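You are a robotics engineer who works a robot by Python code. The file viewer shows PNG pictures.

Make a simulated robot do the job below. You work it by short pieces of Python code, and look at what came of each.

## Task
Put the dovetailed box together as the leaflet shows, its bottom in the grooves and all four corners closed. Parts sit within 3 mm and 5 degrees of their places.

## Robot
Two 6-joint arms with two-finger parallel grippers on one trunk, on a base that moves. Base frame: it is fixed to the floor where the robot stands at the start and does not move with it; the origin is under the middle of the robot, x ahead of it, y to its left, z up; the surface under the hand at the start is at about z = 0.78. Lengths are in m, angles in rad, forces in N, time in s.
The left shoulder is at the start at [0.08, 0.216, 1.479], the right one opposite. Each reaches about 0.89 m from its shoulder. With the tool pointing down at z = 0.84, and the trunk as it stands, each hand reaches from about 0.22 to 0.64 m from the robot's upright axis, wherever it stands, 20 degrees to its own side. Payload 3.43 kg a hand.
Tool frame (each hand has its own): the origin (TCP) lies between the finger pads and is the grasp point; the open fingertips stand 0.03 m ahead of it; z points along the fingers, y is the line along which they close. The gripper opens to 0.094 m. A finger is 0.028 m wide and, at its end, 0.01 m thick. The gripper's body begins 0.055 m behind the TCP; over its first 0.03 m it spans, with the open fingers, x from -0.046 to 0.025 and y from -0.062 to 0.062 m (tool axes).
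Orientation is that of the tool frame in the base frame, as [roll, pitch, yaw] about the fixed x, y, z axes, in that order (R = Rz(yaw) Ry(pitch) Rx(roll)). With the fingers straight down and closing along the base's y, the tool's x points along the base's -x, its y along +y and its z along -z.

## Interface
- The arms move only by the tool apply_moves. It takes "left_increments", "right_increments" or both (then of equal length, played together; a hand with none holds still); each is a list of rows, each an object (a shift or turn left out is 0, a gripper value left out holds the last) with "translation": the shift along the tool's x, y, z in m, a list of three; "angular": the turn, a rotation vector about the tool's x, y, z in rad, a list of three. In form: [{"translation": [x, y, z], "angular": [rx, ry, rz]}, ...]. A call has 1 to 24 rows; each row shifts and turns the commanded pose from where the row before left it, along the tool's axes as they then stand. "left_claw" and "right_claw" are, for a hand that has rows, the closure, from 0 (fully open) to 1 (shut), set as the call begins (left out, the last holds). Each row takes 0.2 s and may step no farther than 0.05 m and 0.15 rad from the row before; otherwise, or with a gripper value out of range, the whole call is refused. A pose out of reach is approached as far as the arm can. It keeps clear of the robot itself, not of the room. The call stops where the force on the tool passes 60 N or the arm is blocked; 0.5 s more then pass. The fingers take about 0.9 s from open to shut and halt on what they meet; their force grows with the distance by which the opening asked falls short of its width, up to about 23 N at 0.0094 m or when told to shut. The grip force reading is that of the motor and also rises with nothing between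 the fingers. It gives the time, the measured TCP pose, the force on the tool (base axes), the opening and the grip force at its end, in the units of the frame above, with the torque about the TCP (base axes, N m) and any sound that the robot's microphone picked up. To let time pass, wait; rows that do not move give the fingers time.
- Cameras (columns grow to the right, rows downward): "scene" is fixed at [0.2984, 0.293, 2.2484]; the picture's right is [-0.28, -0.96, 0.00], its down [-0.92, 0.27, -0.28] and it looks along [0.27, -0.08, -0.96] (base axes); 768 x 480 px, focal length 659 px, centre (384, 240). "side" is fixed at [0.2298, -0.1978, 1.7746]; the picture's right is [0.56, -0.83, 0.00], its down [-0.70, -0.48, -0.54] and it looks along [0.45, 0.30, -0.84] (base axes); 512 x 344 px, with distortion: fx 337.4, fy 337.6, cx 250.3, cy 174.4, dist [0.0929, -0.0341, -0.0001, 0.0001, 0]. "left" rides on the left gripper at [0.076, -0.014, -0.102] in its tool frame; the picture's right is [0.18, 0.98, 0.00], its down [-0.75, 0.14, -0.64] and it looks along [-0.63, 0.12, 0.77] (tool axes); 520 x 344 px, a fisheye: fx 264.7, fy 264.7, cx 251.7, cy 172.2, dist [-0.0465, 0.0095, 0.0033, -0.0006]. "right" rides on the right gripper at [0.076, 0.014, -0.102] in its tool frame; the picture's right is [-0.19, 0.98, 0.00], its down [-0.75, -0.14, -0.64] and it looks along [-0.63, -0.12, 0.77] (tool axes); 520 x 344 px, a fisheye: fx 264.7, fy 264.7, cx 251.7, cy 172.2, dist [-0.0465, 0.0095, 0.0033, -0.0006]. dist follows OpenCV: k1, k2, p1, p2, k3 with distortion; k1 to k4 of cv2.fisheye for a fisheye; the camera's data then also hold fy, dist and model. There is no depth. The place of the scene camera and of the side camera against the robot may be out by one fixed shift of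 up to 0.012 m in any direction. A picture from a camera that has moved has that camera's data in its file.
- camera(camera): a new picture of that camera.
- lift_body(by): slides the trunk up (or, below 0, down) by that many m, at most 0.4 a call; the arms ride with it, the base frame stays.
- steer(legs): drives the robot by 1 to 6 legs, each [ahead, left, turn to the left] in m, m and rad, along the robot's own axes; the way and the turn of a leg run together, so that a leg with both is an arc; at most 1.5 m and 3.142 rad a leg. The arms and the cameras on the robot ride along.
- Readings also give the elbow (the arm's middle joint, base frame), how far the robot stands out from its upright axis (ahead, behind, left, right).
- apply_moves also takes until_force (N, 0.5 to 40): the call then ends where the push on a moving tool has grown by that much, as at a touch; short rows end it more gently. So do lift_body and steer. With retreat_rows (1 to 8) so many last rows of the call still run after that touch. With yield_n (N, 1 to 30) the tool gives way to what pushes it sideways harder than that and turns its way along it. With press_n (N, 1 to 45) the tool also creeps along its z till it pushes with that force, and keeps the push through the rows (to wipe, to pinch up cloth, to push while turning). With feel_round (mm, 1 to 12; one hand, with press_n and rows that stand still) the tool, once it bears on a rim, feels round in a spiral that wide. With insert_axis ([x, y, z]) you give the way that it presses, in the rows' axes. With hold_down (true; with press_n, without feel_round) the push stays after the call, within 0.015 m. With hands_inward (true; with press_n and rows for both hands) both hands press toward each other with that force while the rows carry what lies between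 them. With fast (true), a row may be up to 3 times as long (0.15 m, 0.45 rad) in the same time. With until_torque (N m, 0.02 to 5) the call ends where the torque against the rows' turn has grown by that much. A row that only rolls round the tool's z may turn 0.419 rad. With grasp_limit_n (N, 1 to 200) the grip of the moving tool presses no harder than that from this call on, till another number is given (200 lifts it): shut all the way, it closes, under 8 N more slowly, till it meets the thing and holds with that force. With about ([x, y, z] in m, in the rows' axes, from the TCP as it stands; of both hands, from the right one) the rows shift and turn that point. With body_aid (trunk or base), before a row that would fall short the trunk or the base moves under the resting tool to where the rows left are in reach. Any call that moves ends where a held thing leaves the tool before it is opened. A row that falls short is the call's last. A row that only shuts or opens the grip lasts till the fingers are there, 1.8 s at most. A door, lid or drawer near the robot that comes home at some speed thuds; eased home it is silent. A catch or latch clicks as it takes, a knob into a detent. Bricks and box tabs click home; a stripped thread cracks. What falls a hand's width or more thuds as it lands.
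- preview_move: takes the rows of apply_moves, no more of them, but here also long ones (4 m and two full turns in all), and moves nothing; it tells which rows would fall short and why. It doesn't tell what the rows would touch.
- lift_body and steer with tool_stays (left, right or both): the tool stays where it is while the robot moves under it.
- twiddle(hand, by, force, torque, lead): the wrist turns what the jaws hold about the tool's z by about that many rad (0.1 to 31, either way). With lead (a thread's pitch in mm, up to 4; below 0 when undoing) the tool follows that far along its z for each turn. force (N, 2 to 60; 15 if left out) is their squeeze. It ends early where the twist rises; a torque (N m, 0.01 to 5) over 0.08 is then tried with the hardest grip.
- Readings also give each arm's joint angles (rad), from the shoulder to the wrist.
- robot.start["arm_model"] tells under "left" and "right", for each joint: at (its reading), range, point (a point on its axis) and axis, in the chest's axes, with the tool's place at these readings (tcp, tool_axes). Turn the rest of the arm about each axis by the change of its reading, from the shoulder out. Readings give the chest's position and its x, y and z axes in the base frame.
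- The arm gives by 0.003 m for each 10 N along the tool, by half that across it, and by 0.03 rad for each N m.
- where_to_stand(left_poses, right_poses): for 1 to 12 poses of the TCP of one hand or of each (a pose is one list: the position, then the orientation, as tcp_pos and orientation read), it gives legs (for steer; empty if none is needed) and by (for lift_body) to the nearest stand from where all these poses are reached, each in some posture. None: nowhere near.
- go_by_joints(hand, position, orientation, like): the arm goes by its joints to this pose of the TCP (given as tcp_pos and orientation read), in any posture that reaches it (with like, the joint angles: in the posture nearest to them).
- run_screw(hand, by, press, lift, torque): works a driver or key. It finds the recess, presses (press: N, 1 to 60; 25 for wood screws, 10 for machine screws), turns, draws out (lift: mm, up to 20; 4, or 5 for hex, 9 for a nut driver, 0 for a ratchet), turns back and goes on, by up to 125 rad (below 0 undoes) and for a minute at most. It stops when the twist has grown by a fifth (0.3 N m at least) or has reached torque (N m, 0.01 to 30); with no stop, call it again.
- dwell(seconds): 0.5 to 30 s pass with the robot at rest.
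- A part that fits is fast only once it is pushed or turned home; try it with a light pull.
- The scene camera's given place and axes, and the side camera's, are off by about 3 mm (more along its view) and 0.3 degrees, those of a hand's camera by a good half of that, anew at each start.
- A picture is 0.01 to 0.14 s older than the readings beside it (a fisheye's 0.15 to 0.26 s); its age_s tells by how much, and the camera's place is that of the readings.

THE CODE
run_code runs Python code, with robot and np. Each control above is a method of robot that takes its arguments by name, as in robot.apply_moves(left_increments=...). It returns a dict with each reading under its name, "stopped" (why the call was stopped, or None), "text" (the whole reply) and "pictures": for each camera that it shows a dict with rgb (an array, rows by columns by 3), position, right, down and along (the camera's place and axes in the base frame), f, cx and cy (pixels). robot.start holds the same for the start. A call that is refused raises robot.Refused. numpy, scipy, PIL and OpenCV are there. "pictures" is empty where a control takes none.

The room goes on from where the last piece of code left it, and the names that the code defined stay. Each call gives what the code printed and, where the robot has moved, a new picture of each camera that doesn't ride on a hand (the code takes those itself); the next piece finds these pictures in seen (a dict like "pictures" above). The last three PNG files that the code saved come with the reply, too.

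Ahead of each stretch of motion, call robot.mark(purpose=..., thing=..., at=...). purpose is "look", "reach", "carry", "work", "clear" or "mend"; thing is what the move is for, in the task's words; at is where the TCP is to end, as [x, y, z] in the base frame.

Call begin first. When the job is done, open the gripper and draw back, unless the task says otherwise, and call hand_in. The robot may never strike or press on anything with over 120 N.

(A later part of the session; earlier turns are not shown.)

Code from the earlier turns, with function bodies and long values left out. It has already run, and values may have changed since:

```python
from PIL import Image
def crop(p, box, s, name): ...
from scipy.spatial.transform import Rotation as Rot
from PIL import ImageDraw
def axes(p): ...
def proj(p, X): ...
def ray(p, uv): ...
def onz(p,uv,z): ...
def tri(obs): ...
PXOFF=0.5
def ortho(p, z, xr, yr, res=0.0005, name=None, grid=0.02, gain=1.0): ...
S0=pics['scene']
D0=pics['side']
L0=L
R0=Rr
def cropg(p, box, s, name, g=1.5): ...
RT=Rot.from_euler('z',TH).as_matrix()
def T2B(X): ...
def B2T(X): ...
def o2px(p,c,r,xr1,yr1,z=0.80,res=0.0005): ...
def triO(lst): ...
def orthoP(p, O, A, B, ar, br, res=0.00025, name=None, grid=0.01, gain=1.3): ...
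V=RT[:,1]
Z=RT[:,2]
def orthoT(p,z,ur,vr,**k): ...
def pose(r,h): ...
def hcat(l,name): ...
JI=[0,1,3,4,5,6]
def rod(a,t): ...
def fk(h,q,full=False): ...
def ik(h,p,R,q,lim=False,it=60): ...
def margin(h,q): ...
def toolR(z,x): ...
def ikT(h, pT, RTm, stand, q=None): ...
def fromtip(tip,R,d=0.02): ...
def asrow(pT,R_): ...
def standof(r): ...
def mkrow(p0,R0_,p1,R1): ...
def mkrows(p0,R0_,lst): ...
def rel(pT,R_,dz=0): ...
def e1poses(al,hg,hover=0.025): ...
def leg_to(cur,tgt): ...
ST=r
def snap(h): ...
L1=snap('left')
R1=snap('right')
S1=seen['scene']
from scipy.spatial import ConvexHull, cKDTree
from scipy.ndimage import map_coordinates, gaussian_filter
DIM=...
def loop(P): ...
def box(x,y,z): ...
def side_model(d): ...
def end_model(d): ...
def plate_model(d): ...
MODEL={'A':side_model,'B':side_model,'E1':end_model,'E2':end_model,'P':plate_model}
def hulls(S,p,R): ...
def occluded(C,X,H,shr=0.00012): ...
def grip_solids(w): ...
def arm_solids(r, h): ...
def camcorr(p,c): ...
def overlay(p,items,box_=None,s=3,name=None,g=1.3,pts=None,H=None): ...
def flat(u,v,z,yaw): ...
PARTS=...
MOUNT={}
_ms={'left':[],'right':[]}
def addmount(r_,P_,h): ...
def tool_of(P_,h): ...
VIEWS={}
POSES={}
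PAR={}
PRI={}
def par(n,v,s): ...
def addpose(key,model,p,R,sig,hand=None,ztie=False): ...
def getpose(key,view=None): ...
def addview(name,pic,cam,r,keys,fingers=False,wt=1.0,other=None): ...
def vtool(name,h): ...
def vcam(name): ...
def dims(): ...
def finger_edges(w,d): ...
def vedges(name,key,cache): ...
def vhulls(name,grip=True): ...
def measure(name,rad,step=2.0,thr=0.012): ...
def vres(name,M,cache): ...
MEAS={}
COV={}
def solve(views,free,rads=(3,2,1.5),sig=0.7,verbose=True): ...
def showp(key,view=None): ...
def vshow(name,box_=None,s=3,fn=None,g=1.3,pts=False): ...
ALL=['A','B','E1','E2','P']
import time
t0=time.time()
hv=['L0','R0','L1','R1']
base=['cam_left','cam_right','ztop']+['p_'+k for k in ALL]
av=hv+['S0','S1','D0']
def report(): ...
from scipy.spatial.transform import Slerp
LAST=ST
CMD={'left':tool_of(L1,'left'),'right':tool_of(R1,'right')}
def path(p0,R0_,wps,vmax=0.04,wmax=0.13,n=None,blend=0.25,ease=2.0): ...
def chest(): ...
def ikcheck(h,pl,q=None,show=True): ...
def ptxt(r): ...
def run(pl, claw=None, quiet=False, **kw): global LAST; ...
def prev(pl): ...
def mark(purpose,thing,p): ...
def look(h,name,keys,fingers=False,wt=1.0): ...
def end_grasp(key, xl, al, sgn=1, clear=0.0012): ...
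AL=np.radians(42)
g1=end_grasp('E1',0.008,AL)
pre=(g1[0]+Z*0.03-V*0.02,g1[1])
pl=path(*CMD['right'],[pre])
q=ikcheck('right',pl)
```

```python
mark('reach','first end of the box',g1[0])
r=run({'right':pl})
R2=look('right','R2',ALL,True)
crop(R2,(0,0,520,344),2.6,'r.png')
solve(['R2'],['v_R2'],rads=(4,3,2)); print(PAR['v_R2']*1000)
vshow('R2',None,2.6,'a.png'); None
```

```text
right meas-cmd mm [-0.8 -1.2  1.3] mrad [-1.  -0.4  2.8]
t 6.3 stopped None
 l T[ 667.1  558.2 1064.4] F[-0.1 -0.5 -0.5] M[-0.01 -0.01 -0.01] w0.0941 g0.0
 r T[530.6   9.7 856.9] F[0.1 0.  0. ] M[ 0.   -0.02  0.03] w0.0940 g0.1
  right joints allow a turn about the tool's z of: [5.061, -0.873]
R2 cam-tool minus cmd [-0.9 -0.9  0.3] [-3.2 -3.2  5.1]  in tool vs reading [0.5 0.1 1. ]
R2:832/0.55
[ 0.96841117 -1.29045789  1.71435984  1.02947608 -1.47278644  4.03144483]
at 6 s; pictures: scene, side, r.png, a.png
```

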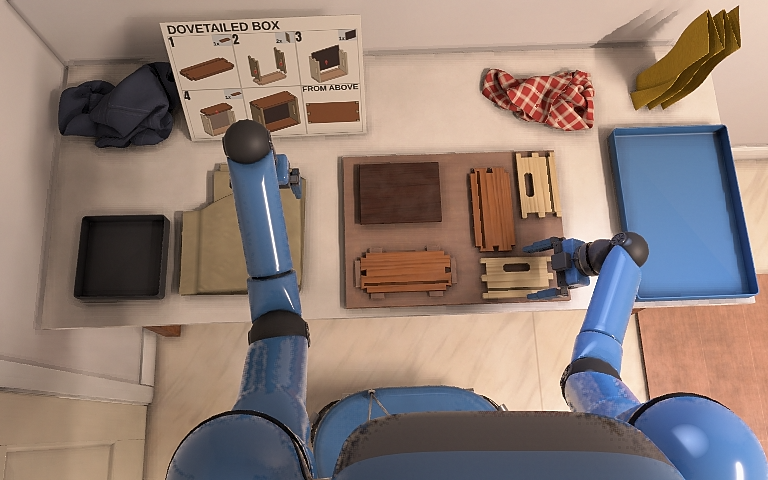

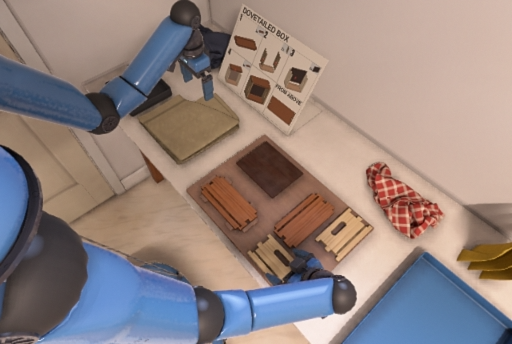

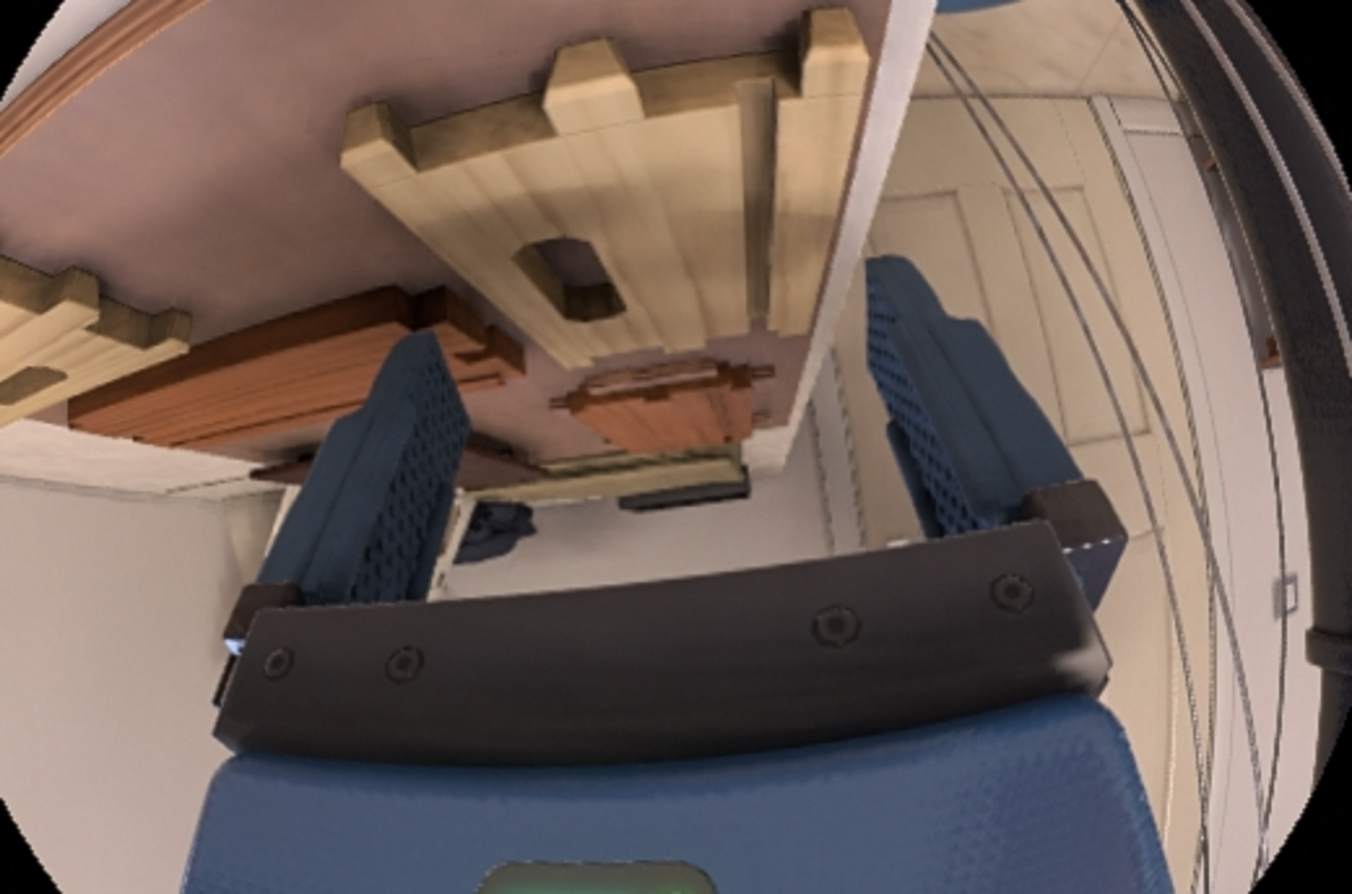

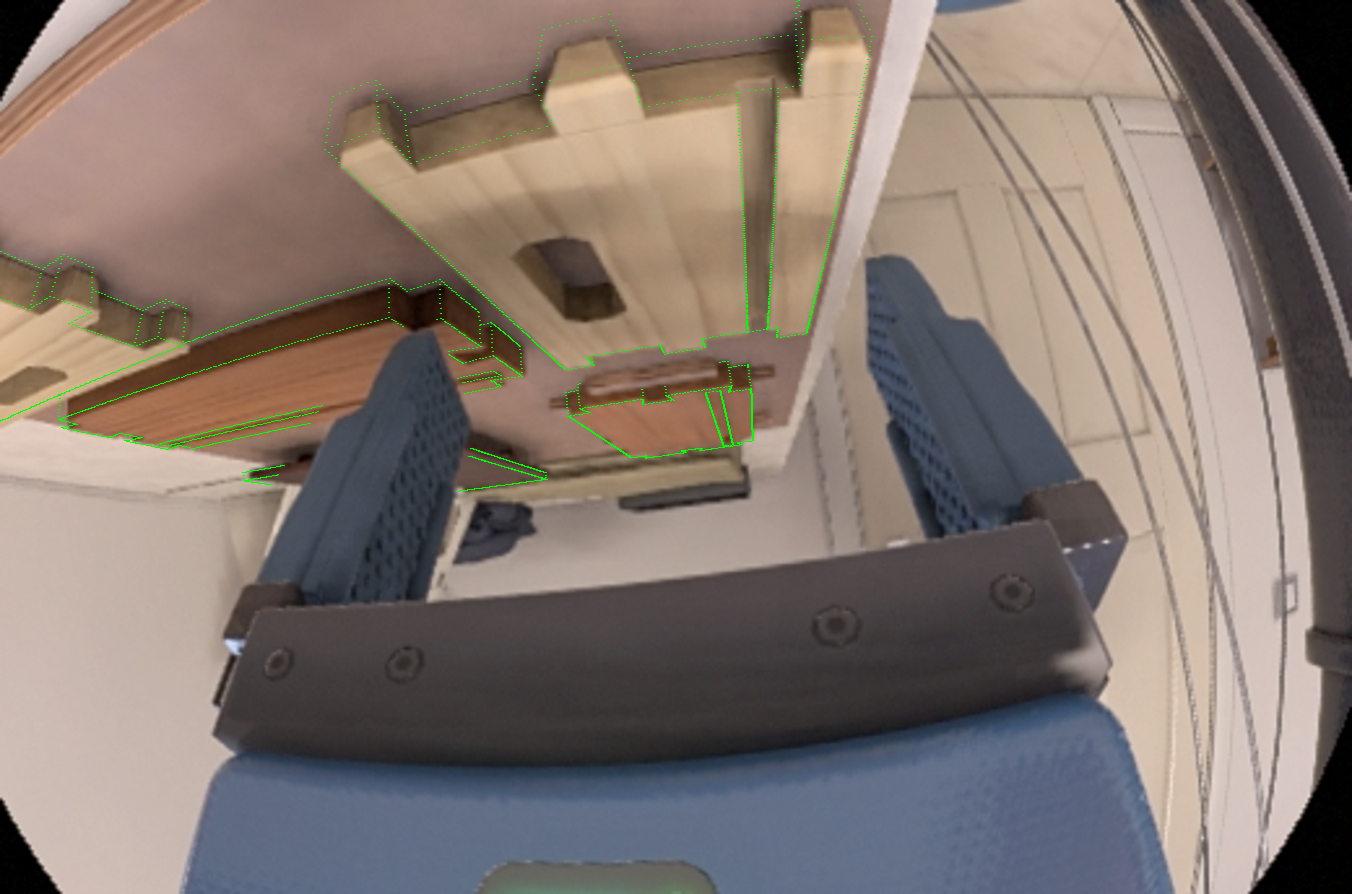

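```python
R2a=R2
R2=look('right','R2',ALL,True); print(R2['age_s'],np.abs(R2['rgb'].astype(int)-R2a['rgb']).mean(), R2['position']-R2a['position'])
PRI['v_R2'][1][:]=[.005]*3+[.02]*3
solve(['R2'],['v_R2'],rads=(12,9,6,4,3,2)); print(PAR['v_R2']*1000)
vshow('R2',(0,0,360,210),3.7,'a.png'); None
```

```text
R2 cam-tool minus cmd [-0.9 -0.9  0.3] [-3.2 -3.2  5.1]  in tool vs reading [0.5 0.1 1. ]
0.203 9.365395796064401 [0. 0. 0.]
R2:895/0.24
[ 3.6330013  -1.36224201 -0.61656458  3.16890613 -8.04527436  7.65204062]
at 6 s; pictures: a.png
```

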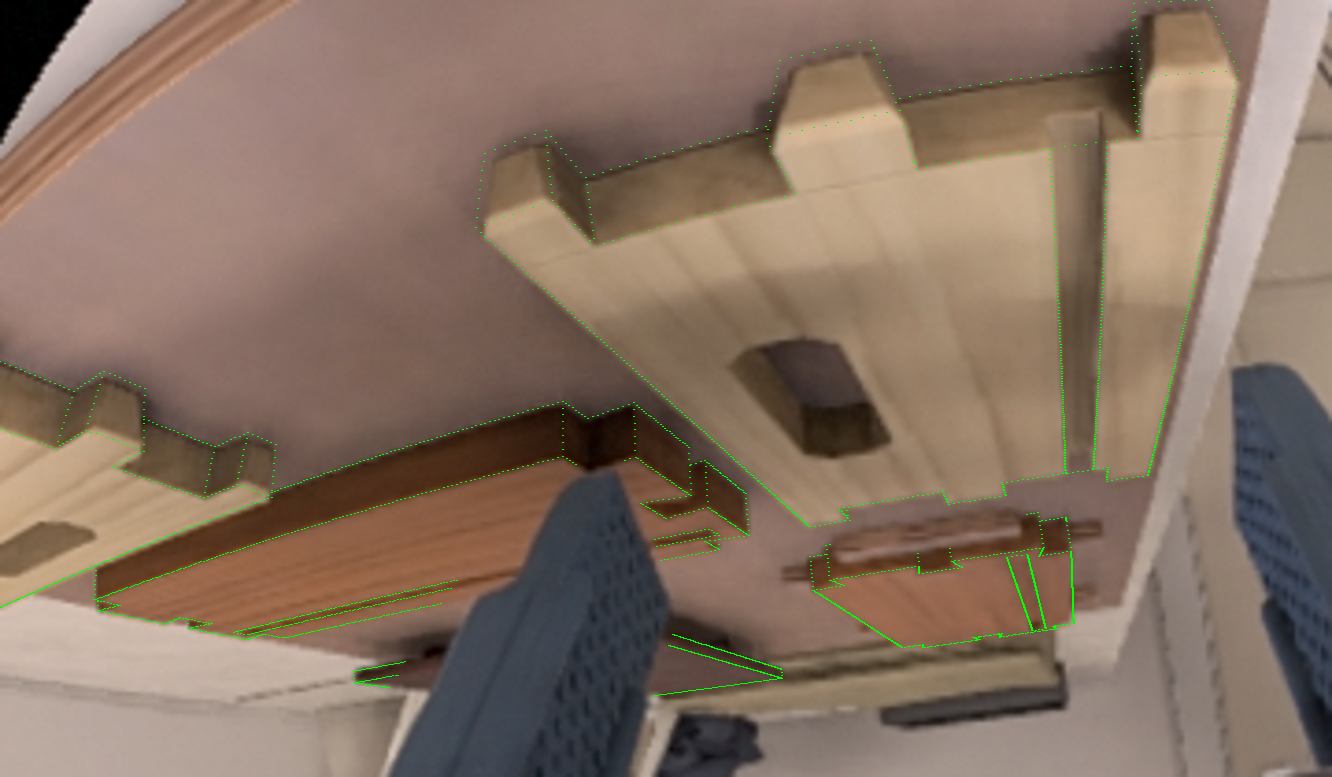

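```python
DIM.update(ti=0.0007,to=0.0007,ts=0.0007,te=0.0005)
for k in ('ti','to','ts','te'): par('d_'+k,DIM[k],0.001)
def end_model(d):
    L,W,t=d['Le']/2,d['W']/2,d['t']; b=L-t; ts,te=d['ts'],d['te']
    def outl(hh,m,z,zt):
        h=[(b,-W,z),(L,-W+te,zt),(L,-W+hh-ts,zt),(b,-W+hh,z),(b,-m/2,z),(L,-m/2+ts,zt),(L,m/2-ts,zt),(b,m/2,z),(b,W-hh,z),(L,W-hh+ts,zt),(L,W-te,zt),(b,W,z)]
        return h+[(-x,y,z) for x,y,z in h[::-1]]
    a=outl(d['hi'],d['mi'],0,-d['ti']); c=outl(d['ho'],d['mo'],-t,-t+d['to'])
    E=loop(a)+loop(c)+[(a[i],c[i]) for i in range(24) if i not in (0,11,12,23)]
    E+=[((-b,-W+d['g0'],0),(b,-W+d['g0'],0)),((-b,-W+d['g1'],0),(b,-W+d['g1'],0))]
    S=[box((-b,b),(-W,W),(-t,0))]
    for i in (0,4,8):
        S.append(np.array([(sx*o[k][0],o[k][1],o[k][2]) for sx in (1,-1) for o in (a,c) for k in range(i,i+4)]))
    return np.array(E,float),S
MODEL['E1']=MODEL['E2']=end_model
solve(['R2'],['v_R2','d_ti','d_to','d_ts','d_te'],rads=(4,3,2))
PRI['v_R2'][1][:]=[.0004]*3+[.0012]*3
av+=['R2']
solve(av,list(PAR),rads=(2.5,2.5,2,1.5,1.5)); report()
for k in ALL: showp(k)
vshow('R2',(110,0,350,160),5.5,'a.png',pts=True); cropg(R2,(110,0,350,160),5.5,'b.png',1.2); cropg(R2,(70,140,250,205),7.5,'c.png',1.8)
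```

```text
R2:857/0.20
L0:636/0.13 R0:475/0.19 L1:134/0.11 R1:824/0.13 S0:458/0.18 S1:431/0.19 D0:221/0.12 R2:883/0.20
cam_left [ 1.81 -0.75 -1.02 -1.18  0.62 -2.02]
cam_right [-0.38 -5.54  2.88 -3.41 -1.45 -1.3 ]
cam_scene [-1.07  1.99  4.59 -2.21 -2.47 -2.34]
cam_side [-5.96  1.12 -2.62 -1.6  -1.59 -1.64]
ztop [806.84]
v_L0 [-0.22 -0.04 -0.25  0.57 -0.48 -0.2 ]
v_R0 [-0.21  0.58  0.18 -0.49  0.36 -1.87]
v_L1 [ 0.06  0.06  0.1  -0.46  0.26  0.09]
v_R1 [ 0.38  0.05  0.19  0.1   1.22 -0.99]
v_R2 [ 0.38 -0.19 -0.67  0.45 -2.02  3.11]
{'Ls': 199.59, 'Le': 159.92, 'W': 89.99, 't': 11.99, 'g0': 14.82, 'g1': 21.75, 'gd': 5.47, 'mi': 15.8, 'mo': 10.05, 'hi': 11.28, 'ho': 8.75, 'Lp': 184.3, 'Wp': 145.64, 'tp': 5.31, 'fw': 11.58, 'fz': 29.63, 'ti': 1.08, 'to': 2.22, 'ts': 1.37, 'te': -0.38}
A [553.11 297.3  806.84] x [-0.0054 -1.      0.    ] y [ 1.     -0.0054  0.    ] sd [0.37 0.44 0.   0.   0.   1.81]
B [692.05  90.86 806.84] x [-1.      0.0057  0.    ] y [-0.0057 -1.      0.    ] sd [0.42 0.38 0.   0.   0.   2.21]
E1 [530.16  49.66 806.84] x [-0.0101 -0.9999  0.    ] y [ 0.9999 -0.0101  0.    ] sd [0.32 0.34 0.   0.   0.   1.58]
E2 [747.24 -20.55 806.84] x [1.e+00 7.e-04 0.e+00] y [-7.e-04  1.e+00  0.e+00] sd [0.5  0.49 0.   0.   0.   3.43]
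P [738.55 300.95 812.26] x [-0.0054 -1.      0.    ] y [ 1.     -0.0054  0.    ] sd [0.52 0.84 0.63 0.   0.   4.7 ]
at 6 s; pictures: a.png, b.png, c.png
```

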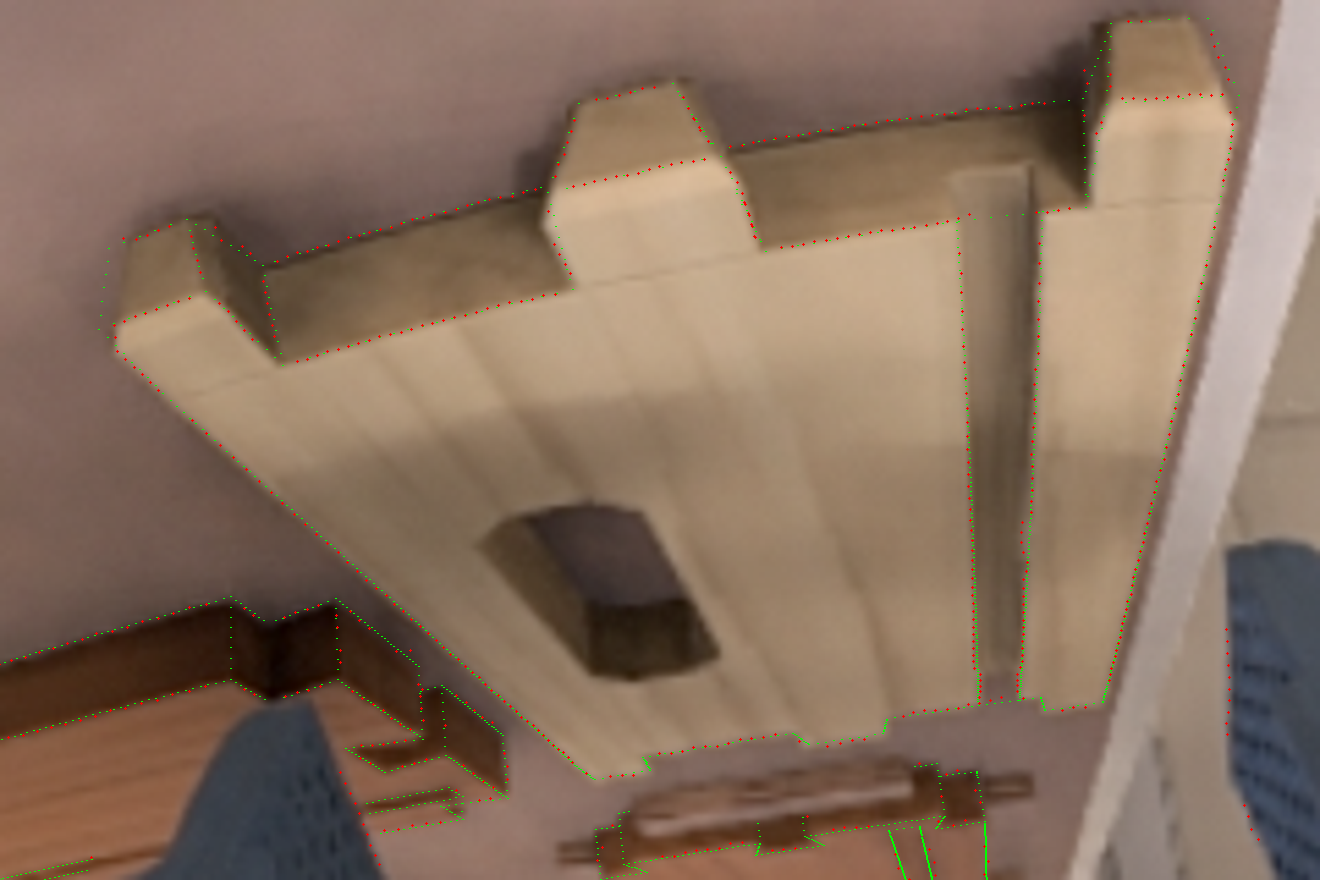

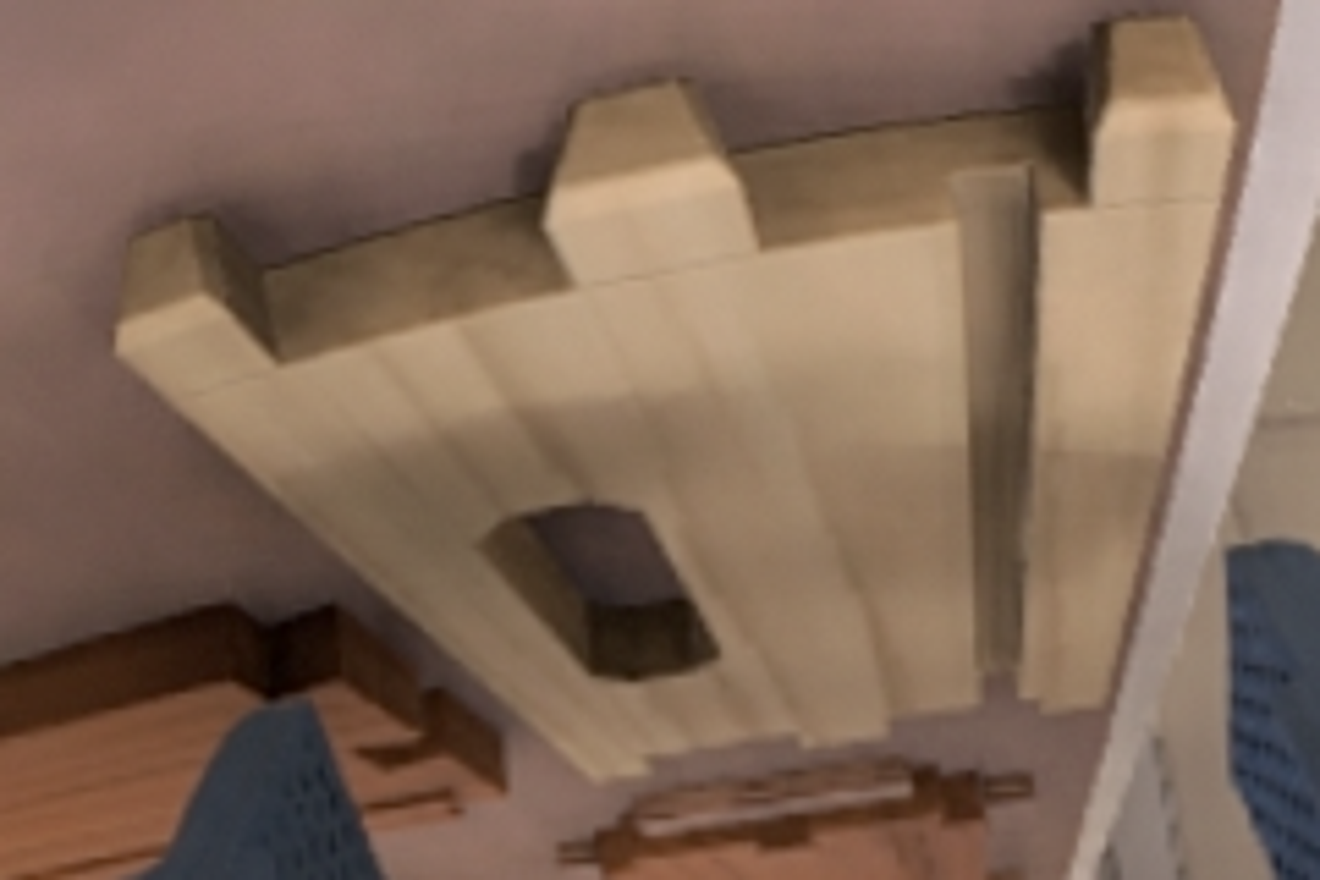

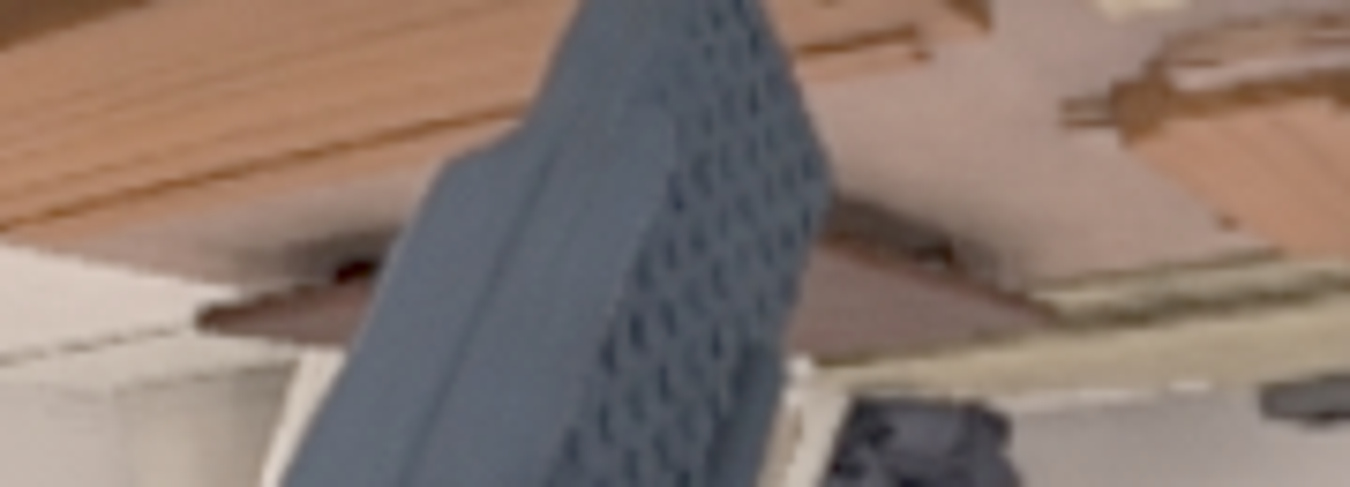

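```python
def corrected(view,h,tgt):
    # target (in the fitted world) -> commanded pose, by the offset seen in that view
    vp,vR=vtool(view,h); cp,cR=VIEWS[view]['cmd'][h]
    return cp+(tgt[0]-vp), (cR@vR.T)@tgt[1]
VIEWS['R2']['cmd']=dict(CMD)
_look=look
def look(h,name,keys,fingers=False,wt=1.0):
    snap(h); P_=_look(h,name,keys,fingers,wt); VIEWS[name]['cmd']=dict(CMD); return P_
g1=end_grasp('E1',0.008,AL); g1c=corrected('R2','right',g1)
print(B2T(g1[0]),B2T(g1c[0]),B2T(Rot.from_matrix(g1c[1]@g1[1].T).as_rotvec()))
pl=path(*CMD['right'],[(g1c[0]+Z*0.014-V*0.004,g1c[1]),g1c],vmax=0.008)
print(len(pl))
r=run({'right':pl},until_force=4)
R3=look('right','R3',ALL,True)
solve(['R3'],['v_R3'],rads=(5,3,2)); print(PAR['v_R3']*1000)
vp,vR=vtool('R3','right'); print('err',B2T(vp-g1[0])*1000,B2T(Rot.from_matrix(vR@g1[1].T).as_rotvec())*1000)
vshow('R3',None,2.6,'a.png'); None
```

```text
[0.52997613 0.03125025 0.82703424] [0.53068952 0.03286469 0.82649551] [ 0.00118854  0.00149457 -0.00249561]
7
right meas-cmd mm [-0.8 -2.7  3.2] mrad [ 1.8 -1.1 -0.6]
t 8.7 stopped stopped in row 7 (right hand): the force on the tool changed by as much as was asked; the commanded pose now lies on the row's line, as far along as the tool got
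 l T[ 667.3  558.1 1064.2] F[ 0.1 -0.3  0. ] M[-0.01  0.02  0.01] w0.0941 g0.1
 r T[529.9  30.2 829.7] F[1.  0.2 0.7] M[-0.    0.06  0.  ] w0.0939 g0.0
  right joints allow a turn about the tool's z of: [5.061, -0.873]
  stopped in row 7 (right hand): the force on the tool changed by as much as was asked; the commanded pose now lies on the row's line, as far along as the tool got
R3 cam-tool minus cmd [1.3 0.1 0.1] [-1.8 -1.5  1.6]  in tool vs reading [-0.2 -1.3  0.1]
R3:851/0.28
[ 0.91179667  0.20746372  0.79370971 -2.32835739  2.94659961 -0.35893204]
err [ 0.98725024 -1.07041804  1.52872413] [-1.80055626  0.42910411  0.37303157]
at 9 s; pictures: scene, side, a.png
```

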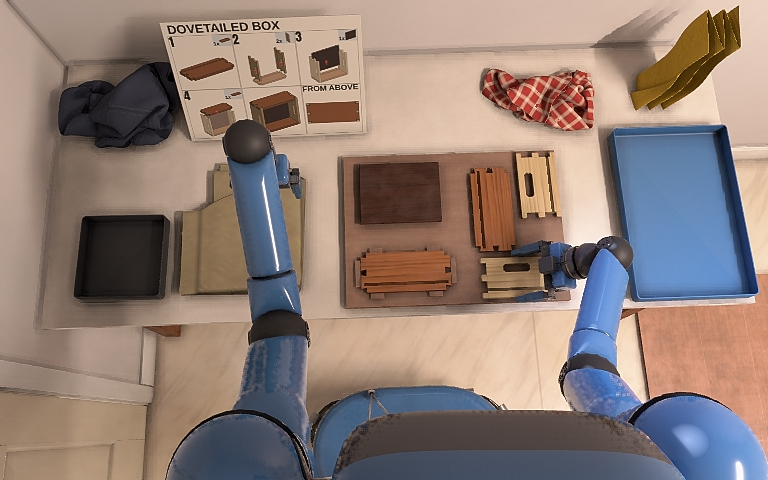

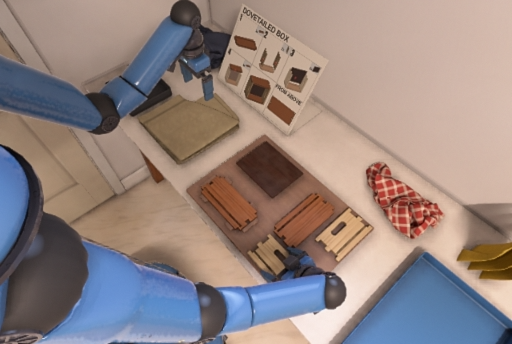

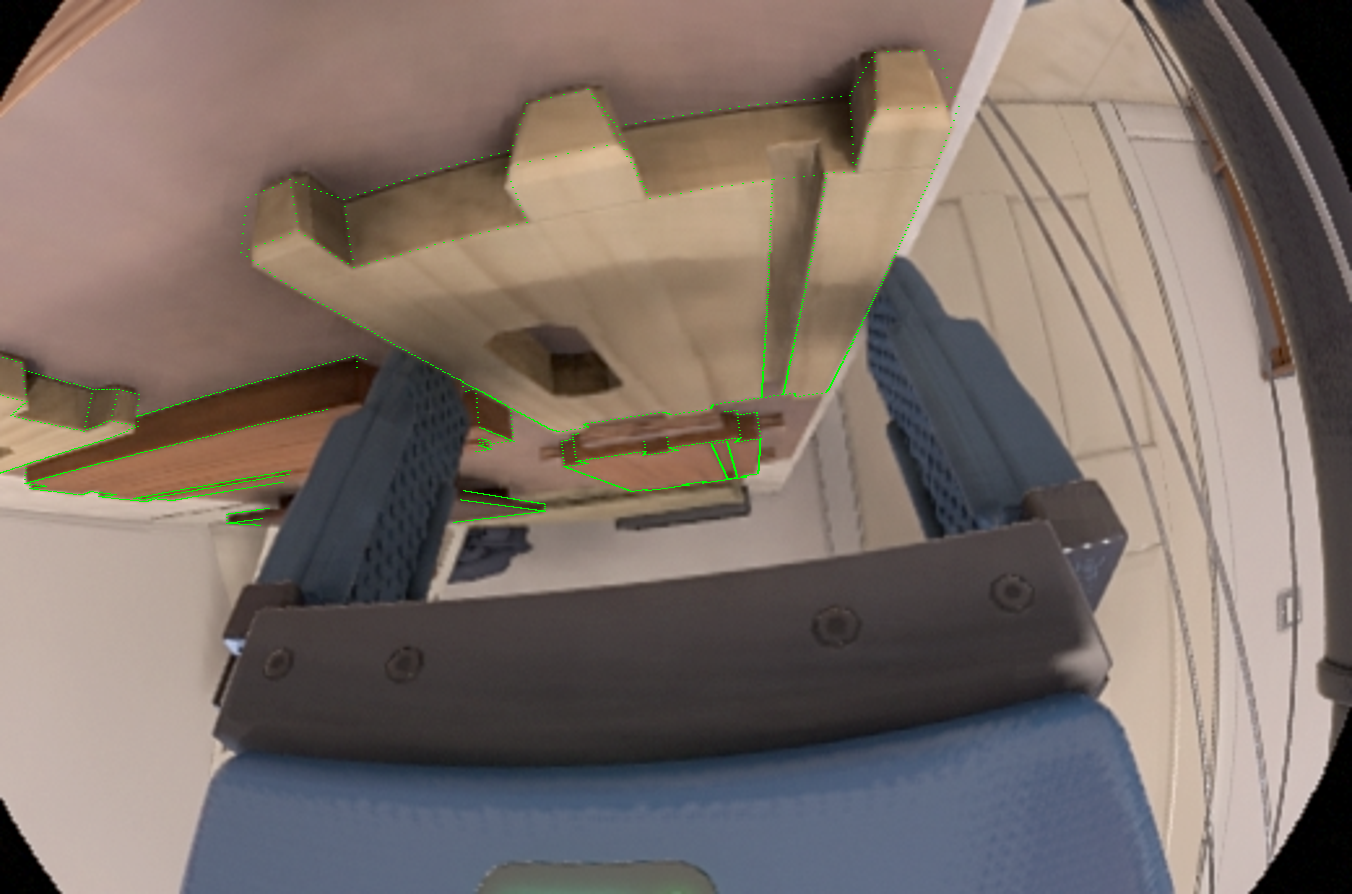

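```python
CMD['right']=tool_of(R3,'right')
r=run({'right':[CMD['right']]},claw={'right':1.0})
R4=look('right','R4',ALL,False)
crop(R4,(60,0,400,220),3.8,'r.png')
```

```text
right meas-cmd mm [-0.7  0.4  0. ] mrad [ 1.8 -0.1 -3.1]
t 9.9 stopped None
 l T[ 667.2  558.2 1064.3] F[ 0.2 -0.   0.1] M[-0.04  0.04  0.01] w0.0941 g0.0
 r T[530.5  30.7 829.8] F[0.9 0.2 0.3] M[ 0.    0.03 -0.05] w0.0892 g22.7
  left_mean force: [0.02, 0.18, 0.21]
  right_mean force: [0.15, -0.21, 1.57]
  right joints allow a turn about the tool's z of: [5.061, -0.873]
R4 cam-tool minus cmd [-1.7  0.4  1.3] [-0.2 -1.3 -0.6]  in tool vs reading [-0.8  1.  -1. ]
at 10 s; pictures: scene, side, r.png
```

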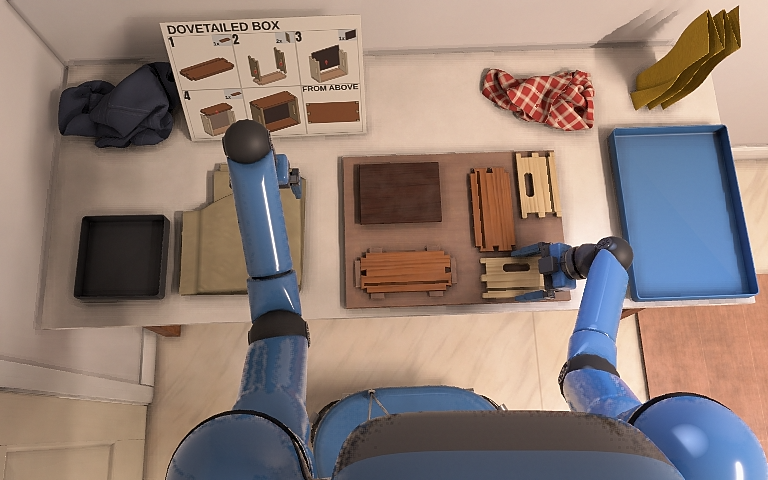

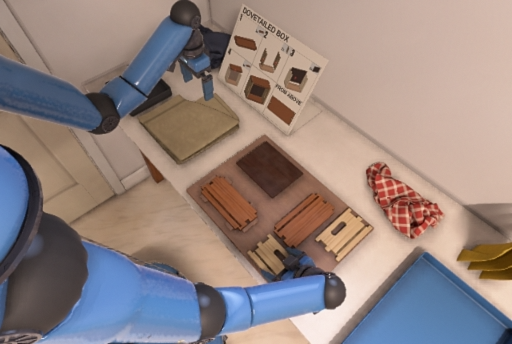

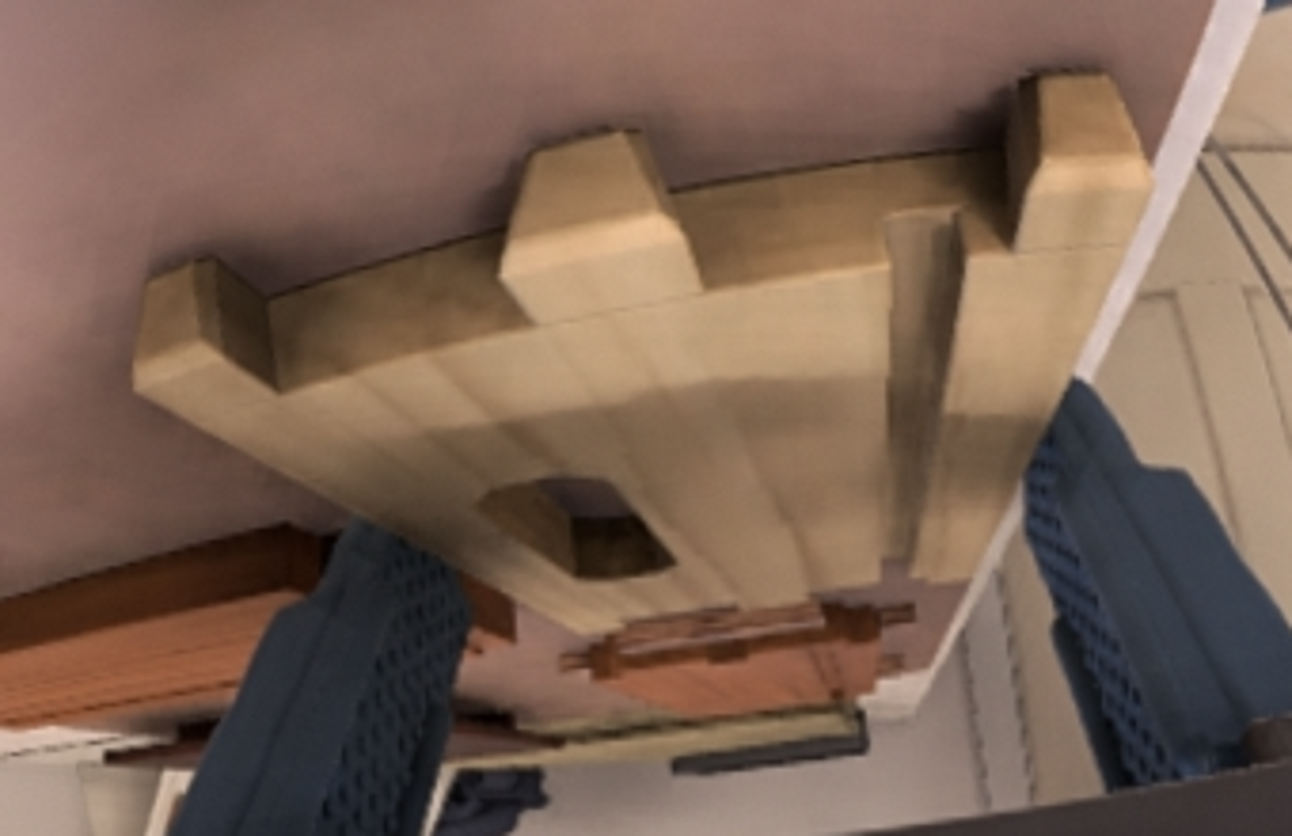

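```python
for k in ('ti','to','ts','te'): DIM.pop(k); PAR.pop('d_'+k); PRI.pop('d_'+k)
DIM.update(ch=0.0015,cl=0.003,pmi=0.0145,pmo=0.0105,phi=0.011,pho=0.009)
for k in ('ch','cl','pmi','pmo','phi','pho'): par('d_'+k,DIM[k],0.001)
for k,v_ in dict(mi=.015,mo=.011,hi=.011,ho=.009).items(): par('d_'+k,v_,0.0007)
def end_model(d):
    L,W,t=d['Le']/2,d['W']/2,d['t']; b=L-t; ch=d['ch']; m=L-d['cl']; E=[]; S=[box((-b,b),(-W,W),(-t,0))]
    secs=[[(-W,0),(-W+d['phi'],0),(-W+d['pho'],-t),(-W,-t)],[(-d['pmi']/2,0),(d['pmi']/2,0),(d['pmo']/2,-t),(-d['pmo']/2,-t)],[(W-d['phi'],0),(W,0),(W,-t),(W-d['pho'],-t)]]
    ins=[(1,-1),(-1,-1),(-1,1),(1,1)]
    for sx in (1,-1):
        for s in secs:
            A_=[(sx*b,y,z) for y,z in s]; B_=[(sx*m,y,z) for y,z in s]; C_=[(sx*L,y+i*ch,z+j*ch) for (y,z),(i,j) in zip(s,ins)]
            E+=list(zip(A_,B_))+loop(C_); S.append(np.array(A_+B_+C_+[(sx*(b-.002),y,z) for y,z in s]))
            if s is not secs[0]: E.append((A_[0],A_[3]))
            if s is not secs[2]: E.append((A_[1],A_[2]))
        for s0,s1 in ((secs[0],secs[1]),(secs[1],secs[2])):
            E+=[((sx*b,)+s0[1],(sx*b,)+s1[0]),((sx*b,)+s0[2],(sx*b,)+s1[3])]
    for y,z in ((-W,0),(-W,-t),(W,0),(W,-t),(-W+d['g0'],0),(-W+d['g1'],0)): E.append(((-b,y,z),(b,y,z)))
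    return np.array(E,float),S
MODEL['E1']=MODEL['E2']=end_model
_addview=addview
def addview(name,pic,cam,r,keys,fingers=False,wt=1.0,other=None):
    _addview(name,pic,cam,r,keys,fingers,wt,other)
    if cam in ('left','right'): fixview(name)
def fixview(name):
    v=VIEWS[name]; h=v['cam']; a=tool_of(v['pic'],h); b=pose(v['r'],h)
    v['tools'][h]=((a[0]+b[0])/2,Rot.from_matrix([a[1],b[1]]).mean().as_matrix()); PRI['v_'+name][1][:]=[.0005]*3+[.0015]*3
for vn,v in VIEWS.items():
    if v['cam'] in ('left','right'): fixview(vn)
def inhand(key,newkey,view,h,sig=(.002,.002,.002,.03,.03,.03)):
    p,R=getpose(key); tp,tR=vtool(view,h); addpose(newkey,POSES[key]['model'],tR.T@(p-tp),tR.T@R,list(sig),hand=h)
av=['L0','R0','L1','R1','S0','S1','D0','R2','R3']
def allfree(views): 
    ks=set(k for v in views for k in VIEWS[v]['keys'])
    return [n for n in PAR if n.startswith(('d_','cam_')) or n=='ztop' or (n.startswith('v_') and n[2:] in views) or (n.startswith('p_') and n[2:] in ks)]
solve(av,allfree(av),rads=(4,3,2,1.5))
inhand('E1','E1h','R3','right'); VIEWS['R4']['keys']=['A','B','E2','P','E1h']
solve(['R4'],['v_R4','p_E1h'],rads=(6,4,3,2))
av+=['R4']; solve(av,allfree(av),rads=(2,1.5)); report()
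for k in ALL: showp(k)
showp('E1h','R4'); print(getpose('E1h'))
vshow('R4',(60,0,400,220),3.8,'a.png',pts=True); None
```

```text
L0:637/0.14 R0:458/0.18 L1:135/0.12 R1:798/0.14 S0:486/0.18 S1:440/0.18 D0:230/0.13 R2:833/0.18 R3:836/0.19
R4:808/0.20
L0:637/0.15 R0:454/0.18 L1:135/0.12 R1:787/0.15 S0:486/0.17 S1:440/0.18 D0:230/0.13 R2:831/0.18 R3:837/0.18 R4:796/0.20
cam_left [ 2.   -0.54 -0.96 -0.3  -0.63 -2.22]
cam_right [-0.55 -5.09  3.08 -1.3  -0.26 -0.86]
cam_scene [-0.08  1.22  7.01 -2.64 -2.81 -1.63]
cam_side [-5.89  0.63 -1.76 -1.92 -1.74 -1.6 ]
ztop [807.82]
v_L0 [-0.27  0.08 -0.29  0.01 -0.43 -0.37]
v_R0 [-0.59  0.81 -0.1  -1.02 -0.74 -1.88]
v_L1 [ 0.08 -0.11 -0.04  0.38  0.21  0.27]
v_R1 [ 0.4  -0.26 -0.19  0.99  0.65 -0.13]
v_R2 [ 0.11  0.09 -0.85  1.83 -3.73  2.98]
v_R3 [ 0.23 -0.16  0.18 -1.25  1.9  -0.64]
v_R4 [ 0.59  0.16  0.63 -0.89  1.53  0.18]
{'Ls': 198.96, 'Le': 159.38, 'W': 90.11, 't': 11.72, 'g0': 14.99, 'g1': 21.85, 'gd': 5.3, 'mi': 15.04, 'mo': 11.02, 'hi': 11.18, 'ho': 9.03, 'Lp': 183.78, 'Wp': 144.76, 'tp': 5.51, 'fw': 11.69, 'fz': 29.65, 'ch': 1.44, 'cl': 3.0, 'pmi': 14.92, 'pmo': 10.4, 'phi': 11.1, 'pho': 8.86}
A [553.17 296.94 807.82] x [-0.0061 -1.      0.    ] y [ 1.     -0.0061  0.    ] sd [0.39 0.39 0.   0.   0.   1.84]
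B [691.56  90.85 807.82] x [-1.      0.0054  0.    ] y [-0.0054 -1.      0.    ] sd [0.36 0.38 0.   0.   0.   2.15]
E1 [529.97  49.83 807.82] x [-0.0117 -0.9999  0.    ] y [ 0.9999 -0.0117  0.    ] sd [0.32 0.28 0.   0.   0.   1.51]
E2 [746.48 -20.1  807.82] x [ 1.     -0.0015  0.    ] y [0.0015 1.     0.    ] sd [0.46 0.48 0.   0.   0.   2.92]
P [738.12 300.6  813.45] x [-0.0058 -1.      0.    ] y [ 1.     -0.0058  0.    ] sd [0.54 0.67 0.52 0.   0.   4.64]
E1h [530.08  50.4  807.97] x [-0.0136 -0.9999 -0.001 ] y [ 0.9999 -0.0136  0.0018] sd [0.31 0.1  0.41 1.51 1.25 1.75]
(array([-1.75343869e-04, -1.70553662e-05,  2.92414075e-02]), array([[ 7.43502515e-01, -1.00242924e-04, -6.68733131e-01],
       [ 6.05768203e-04, -9.99999478e-01,  8.23397300e-04],
       [-6.68732864e-01, -1.01729523e-03, -7.43502065e-01]]))
at 10 s; pictures: a.png
```

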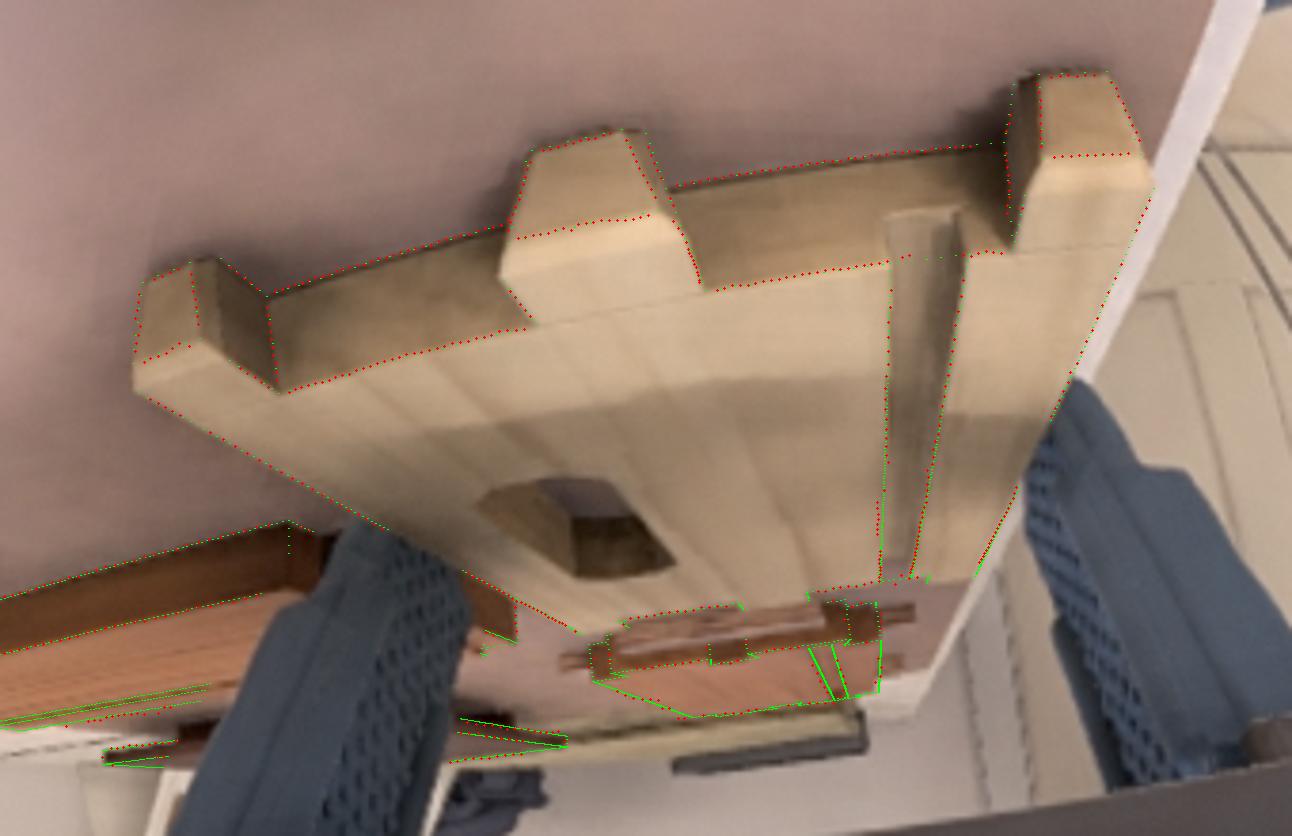

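```python
for k,v_ in dict(Ls=.2,Le=.16,W=.09,t=.012,ch=.0015,cl=.003).items(): par('d_'+k,v_,1e-5)
solve(av,allfree(av),rads=(2,1.5)); print(PAR['cam_right']*1000,PAR['ztop']); showp('A'); print(getpose('E1h')[0])
def end_target(side,up=0.0,Akey='A'):
    # side=+1: A's +x end (right); returns pose of an end whose inner face looks inward and groove matches
    p,R=getpose(Akey); z=-side*R[:,0]; y=R[:,1]; x=np.cross(y,z)
    return p+side*R[:,0]*0.088+R[:,2]*(0.068+up),np.c_[x,y,z]
def tool_for(hkey,P):
    p,R=getpose(hkey); Rt=P[1]@R.T; return P[0]-Rt@p,Rt
def part_at(hkey,T_):
    p,R=getpose(hkey); return T_[0]+T_[1]@p,T_[1]@R
def lowest(hkey,pl):
    X=np.concatenate(MODEL[POSES[hkey]['model']](DIM)[1]); out=[]
    for T_ in pl:
        p,R=part_at(hkey,T_); Y=B2T(X@R.T+p); out.append(Y[Y[:,2].argmin()])
    return np.round(np.array(out)*1000).astype(int)
def slerp(R0_,R1_,f): return R0_@Rot.from_rotvec(f*Rot.from_matrix(R0_.T@R1_).as_rotvec()).as_matrix()
hov=tool_for('E1h',end_target(1,0.020)); c0=CMD['right']
P0=part_at('E1h',c0); P1=end_target(1,0.020)
wp=[(P0[0]+Z*0.03,P0[1]),((P0[0]+P1[0])/2*[1,1,0]+Z*0.895,slerp(P0[1],P1[1],0.5)),(P1[0]+Z*0.012-V*0.008,slerp(P0[1],P1[1],0.95)),P1]
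plp=path(*P0,wp,vmax=0.025,wmax=0.11,blend=1.5,ease=2.5); pl=[tool_for('E1h',x) for x in plp]
ikcheck('right',pl); print(lowest('E1h',pl).T); prev({'right':pl})
```

```text
L0:636/0.15 R0:458/0.17 L1:135/0.13 R1:800/0.14 S0:474/0.18 S1:438/0.18 D0:229/0.15 R2:840/0.18 R3:839/0.20 R4:799/0.19
[-0.6024434  -5.31471008  2.84225939 -1.66626501 -0.19664452 -1.12699819] [0.80761159]
A [553.12 297.34 807.61] x [-0.0059 -1.      0.    ] y [ 1.     -0.0059  0.    ] sd [0.34 0.38 0.   0.   0.   1.82]
[-8.14176010e-05 -4.25398151e-05  2.93344809e-02]
right n 18 margin 0.12 at(row,joint)(15, 5) err 0.0000 maxdq 0.17 q [-0.69  0.49  0.81 -0.63 -1.85 -0.87]
[[486 488 489 490 491 493 495 497 498 500 501 503 504 506 507 509 509 509]
 [-26 128 135 142 150 157 166 172 177 181 184 187 190 193 195 197 199 208]
 [801 814 821 826 826 826 827 828 828 828 827 825 824 824 824 823 819 816]]
every row is in reach
at 10 s; pictures: scene, side
```

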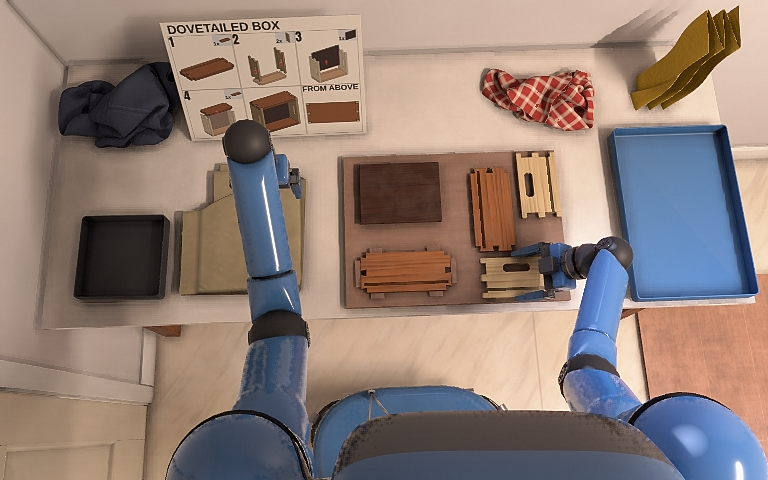

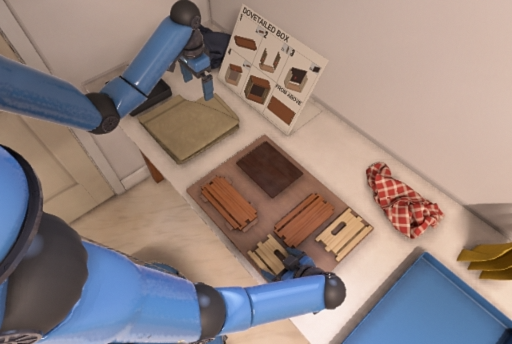

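```python
mark('carry','first end of the box',tool_for('E1h',end_target(1))[0])
r=run({'right':pl})
p_,R_=getpose('E1h'); addpose('E1h2','E1',p_,R_,[.002,.0005,.002,.005,.05,.005],hand='right')
R5=look('right','R5',['A','B','E2','P','E1h2'],False)
solve(['R5'],['v_R5','p_E1h2'],rads=(5,4,3,2,1.5)); print(PAR['v_R5']*1000,PAR['p_E1h2']*1000)
showp('E1h2','R5'); print(B2T(P1[0]))
crop(R5,(0,0,520,344),2.6,'r.png'); vshow('R5',(160,110,360,240),6.5,'a.png'); None
```

```text
right meas-cmd mm [ 0.7 -0.9  1.6] mrad [-0.6  5.7 -1.8]
t 13.8 stopped None
 l T[ 667.5  558.3 1064.1] F[ 0.1 -0.3 -0.5] M[ 0.   -0.01 -0.03] w0.0941 g0.0
 r T[553.4 230.2 916.9] F[-0.6  0.4 -1.2] M[0.04 0.03 0.03] w0.0892 g23.2
  right joints allow a turn about the tool's z of: [3.84, -2.094]
R5 cam-tool minus cmd [-0.2 -1.   1.2] [-1.6  7.4 -1.8]  in tool vs reading [-0.3  0.9  0.4]
R5:979/0.25
[-2.30644614  0.4833886  -0.37230543 -0.06079447 -4.87361448 -2.86903418] [-0.23941286  0.08495097 -0.15445383 -2.24239502 -0.80664244  0.51069943]
E1h2 [552.28 210.12 895.22] x [ 0.0092 -0.003   1.    ] y [ 0.9999 -0.0081 -0.0092] sd [0.07 0.07 0.08 1.23 1.16 1.15]
[0.55259727 0.20934497 0.89561159]
at 14 s; pictures: scene, side, r.png, a.png
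```

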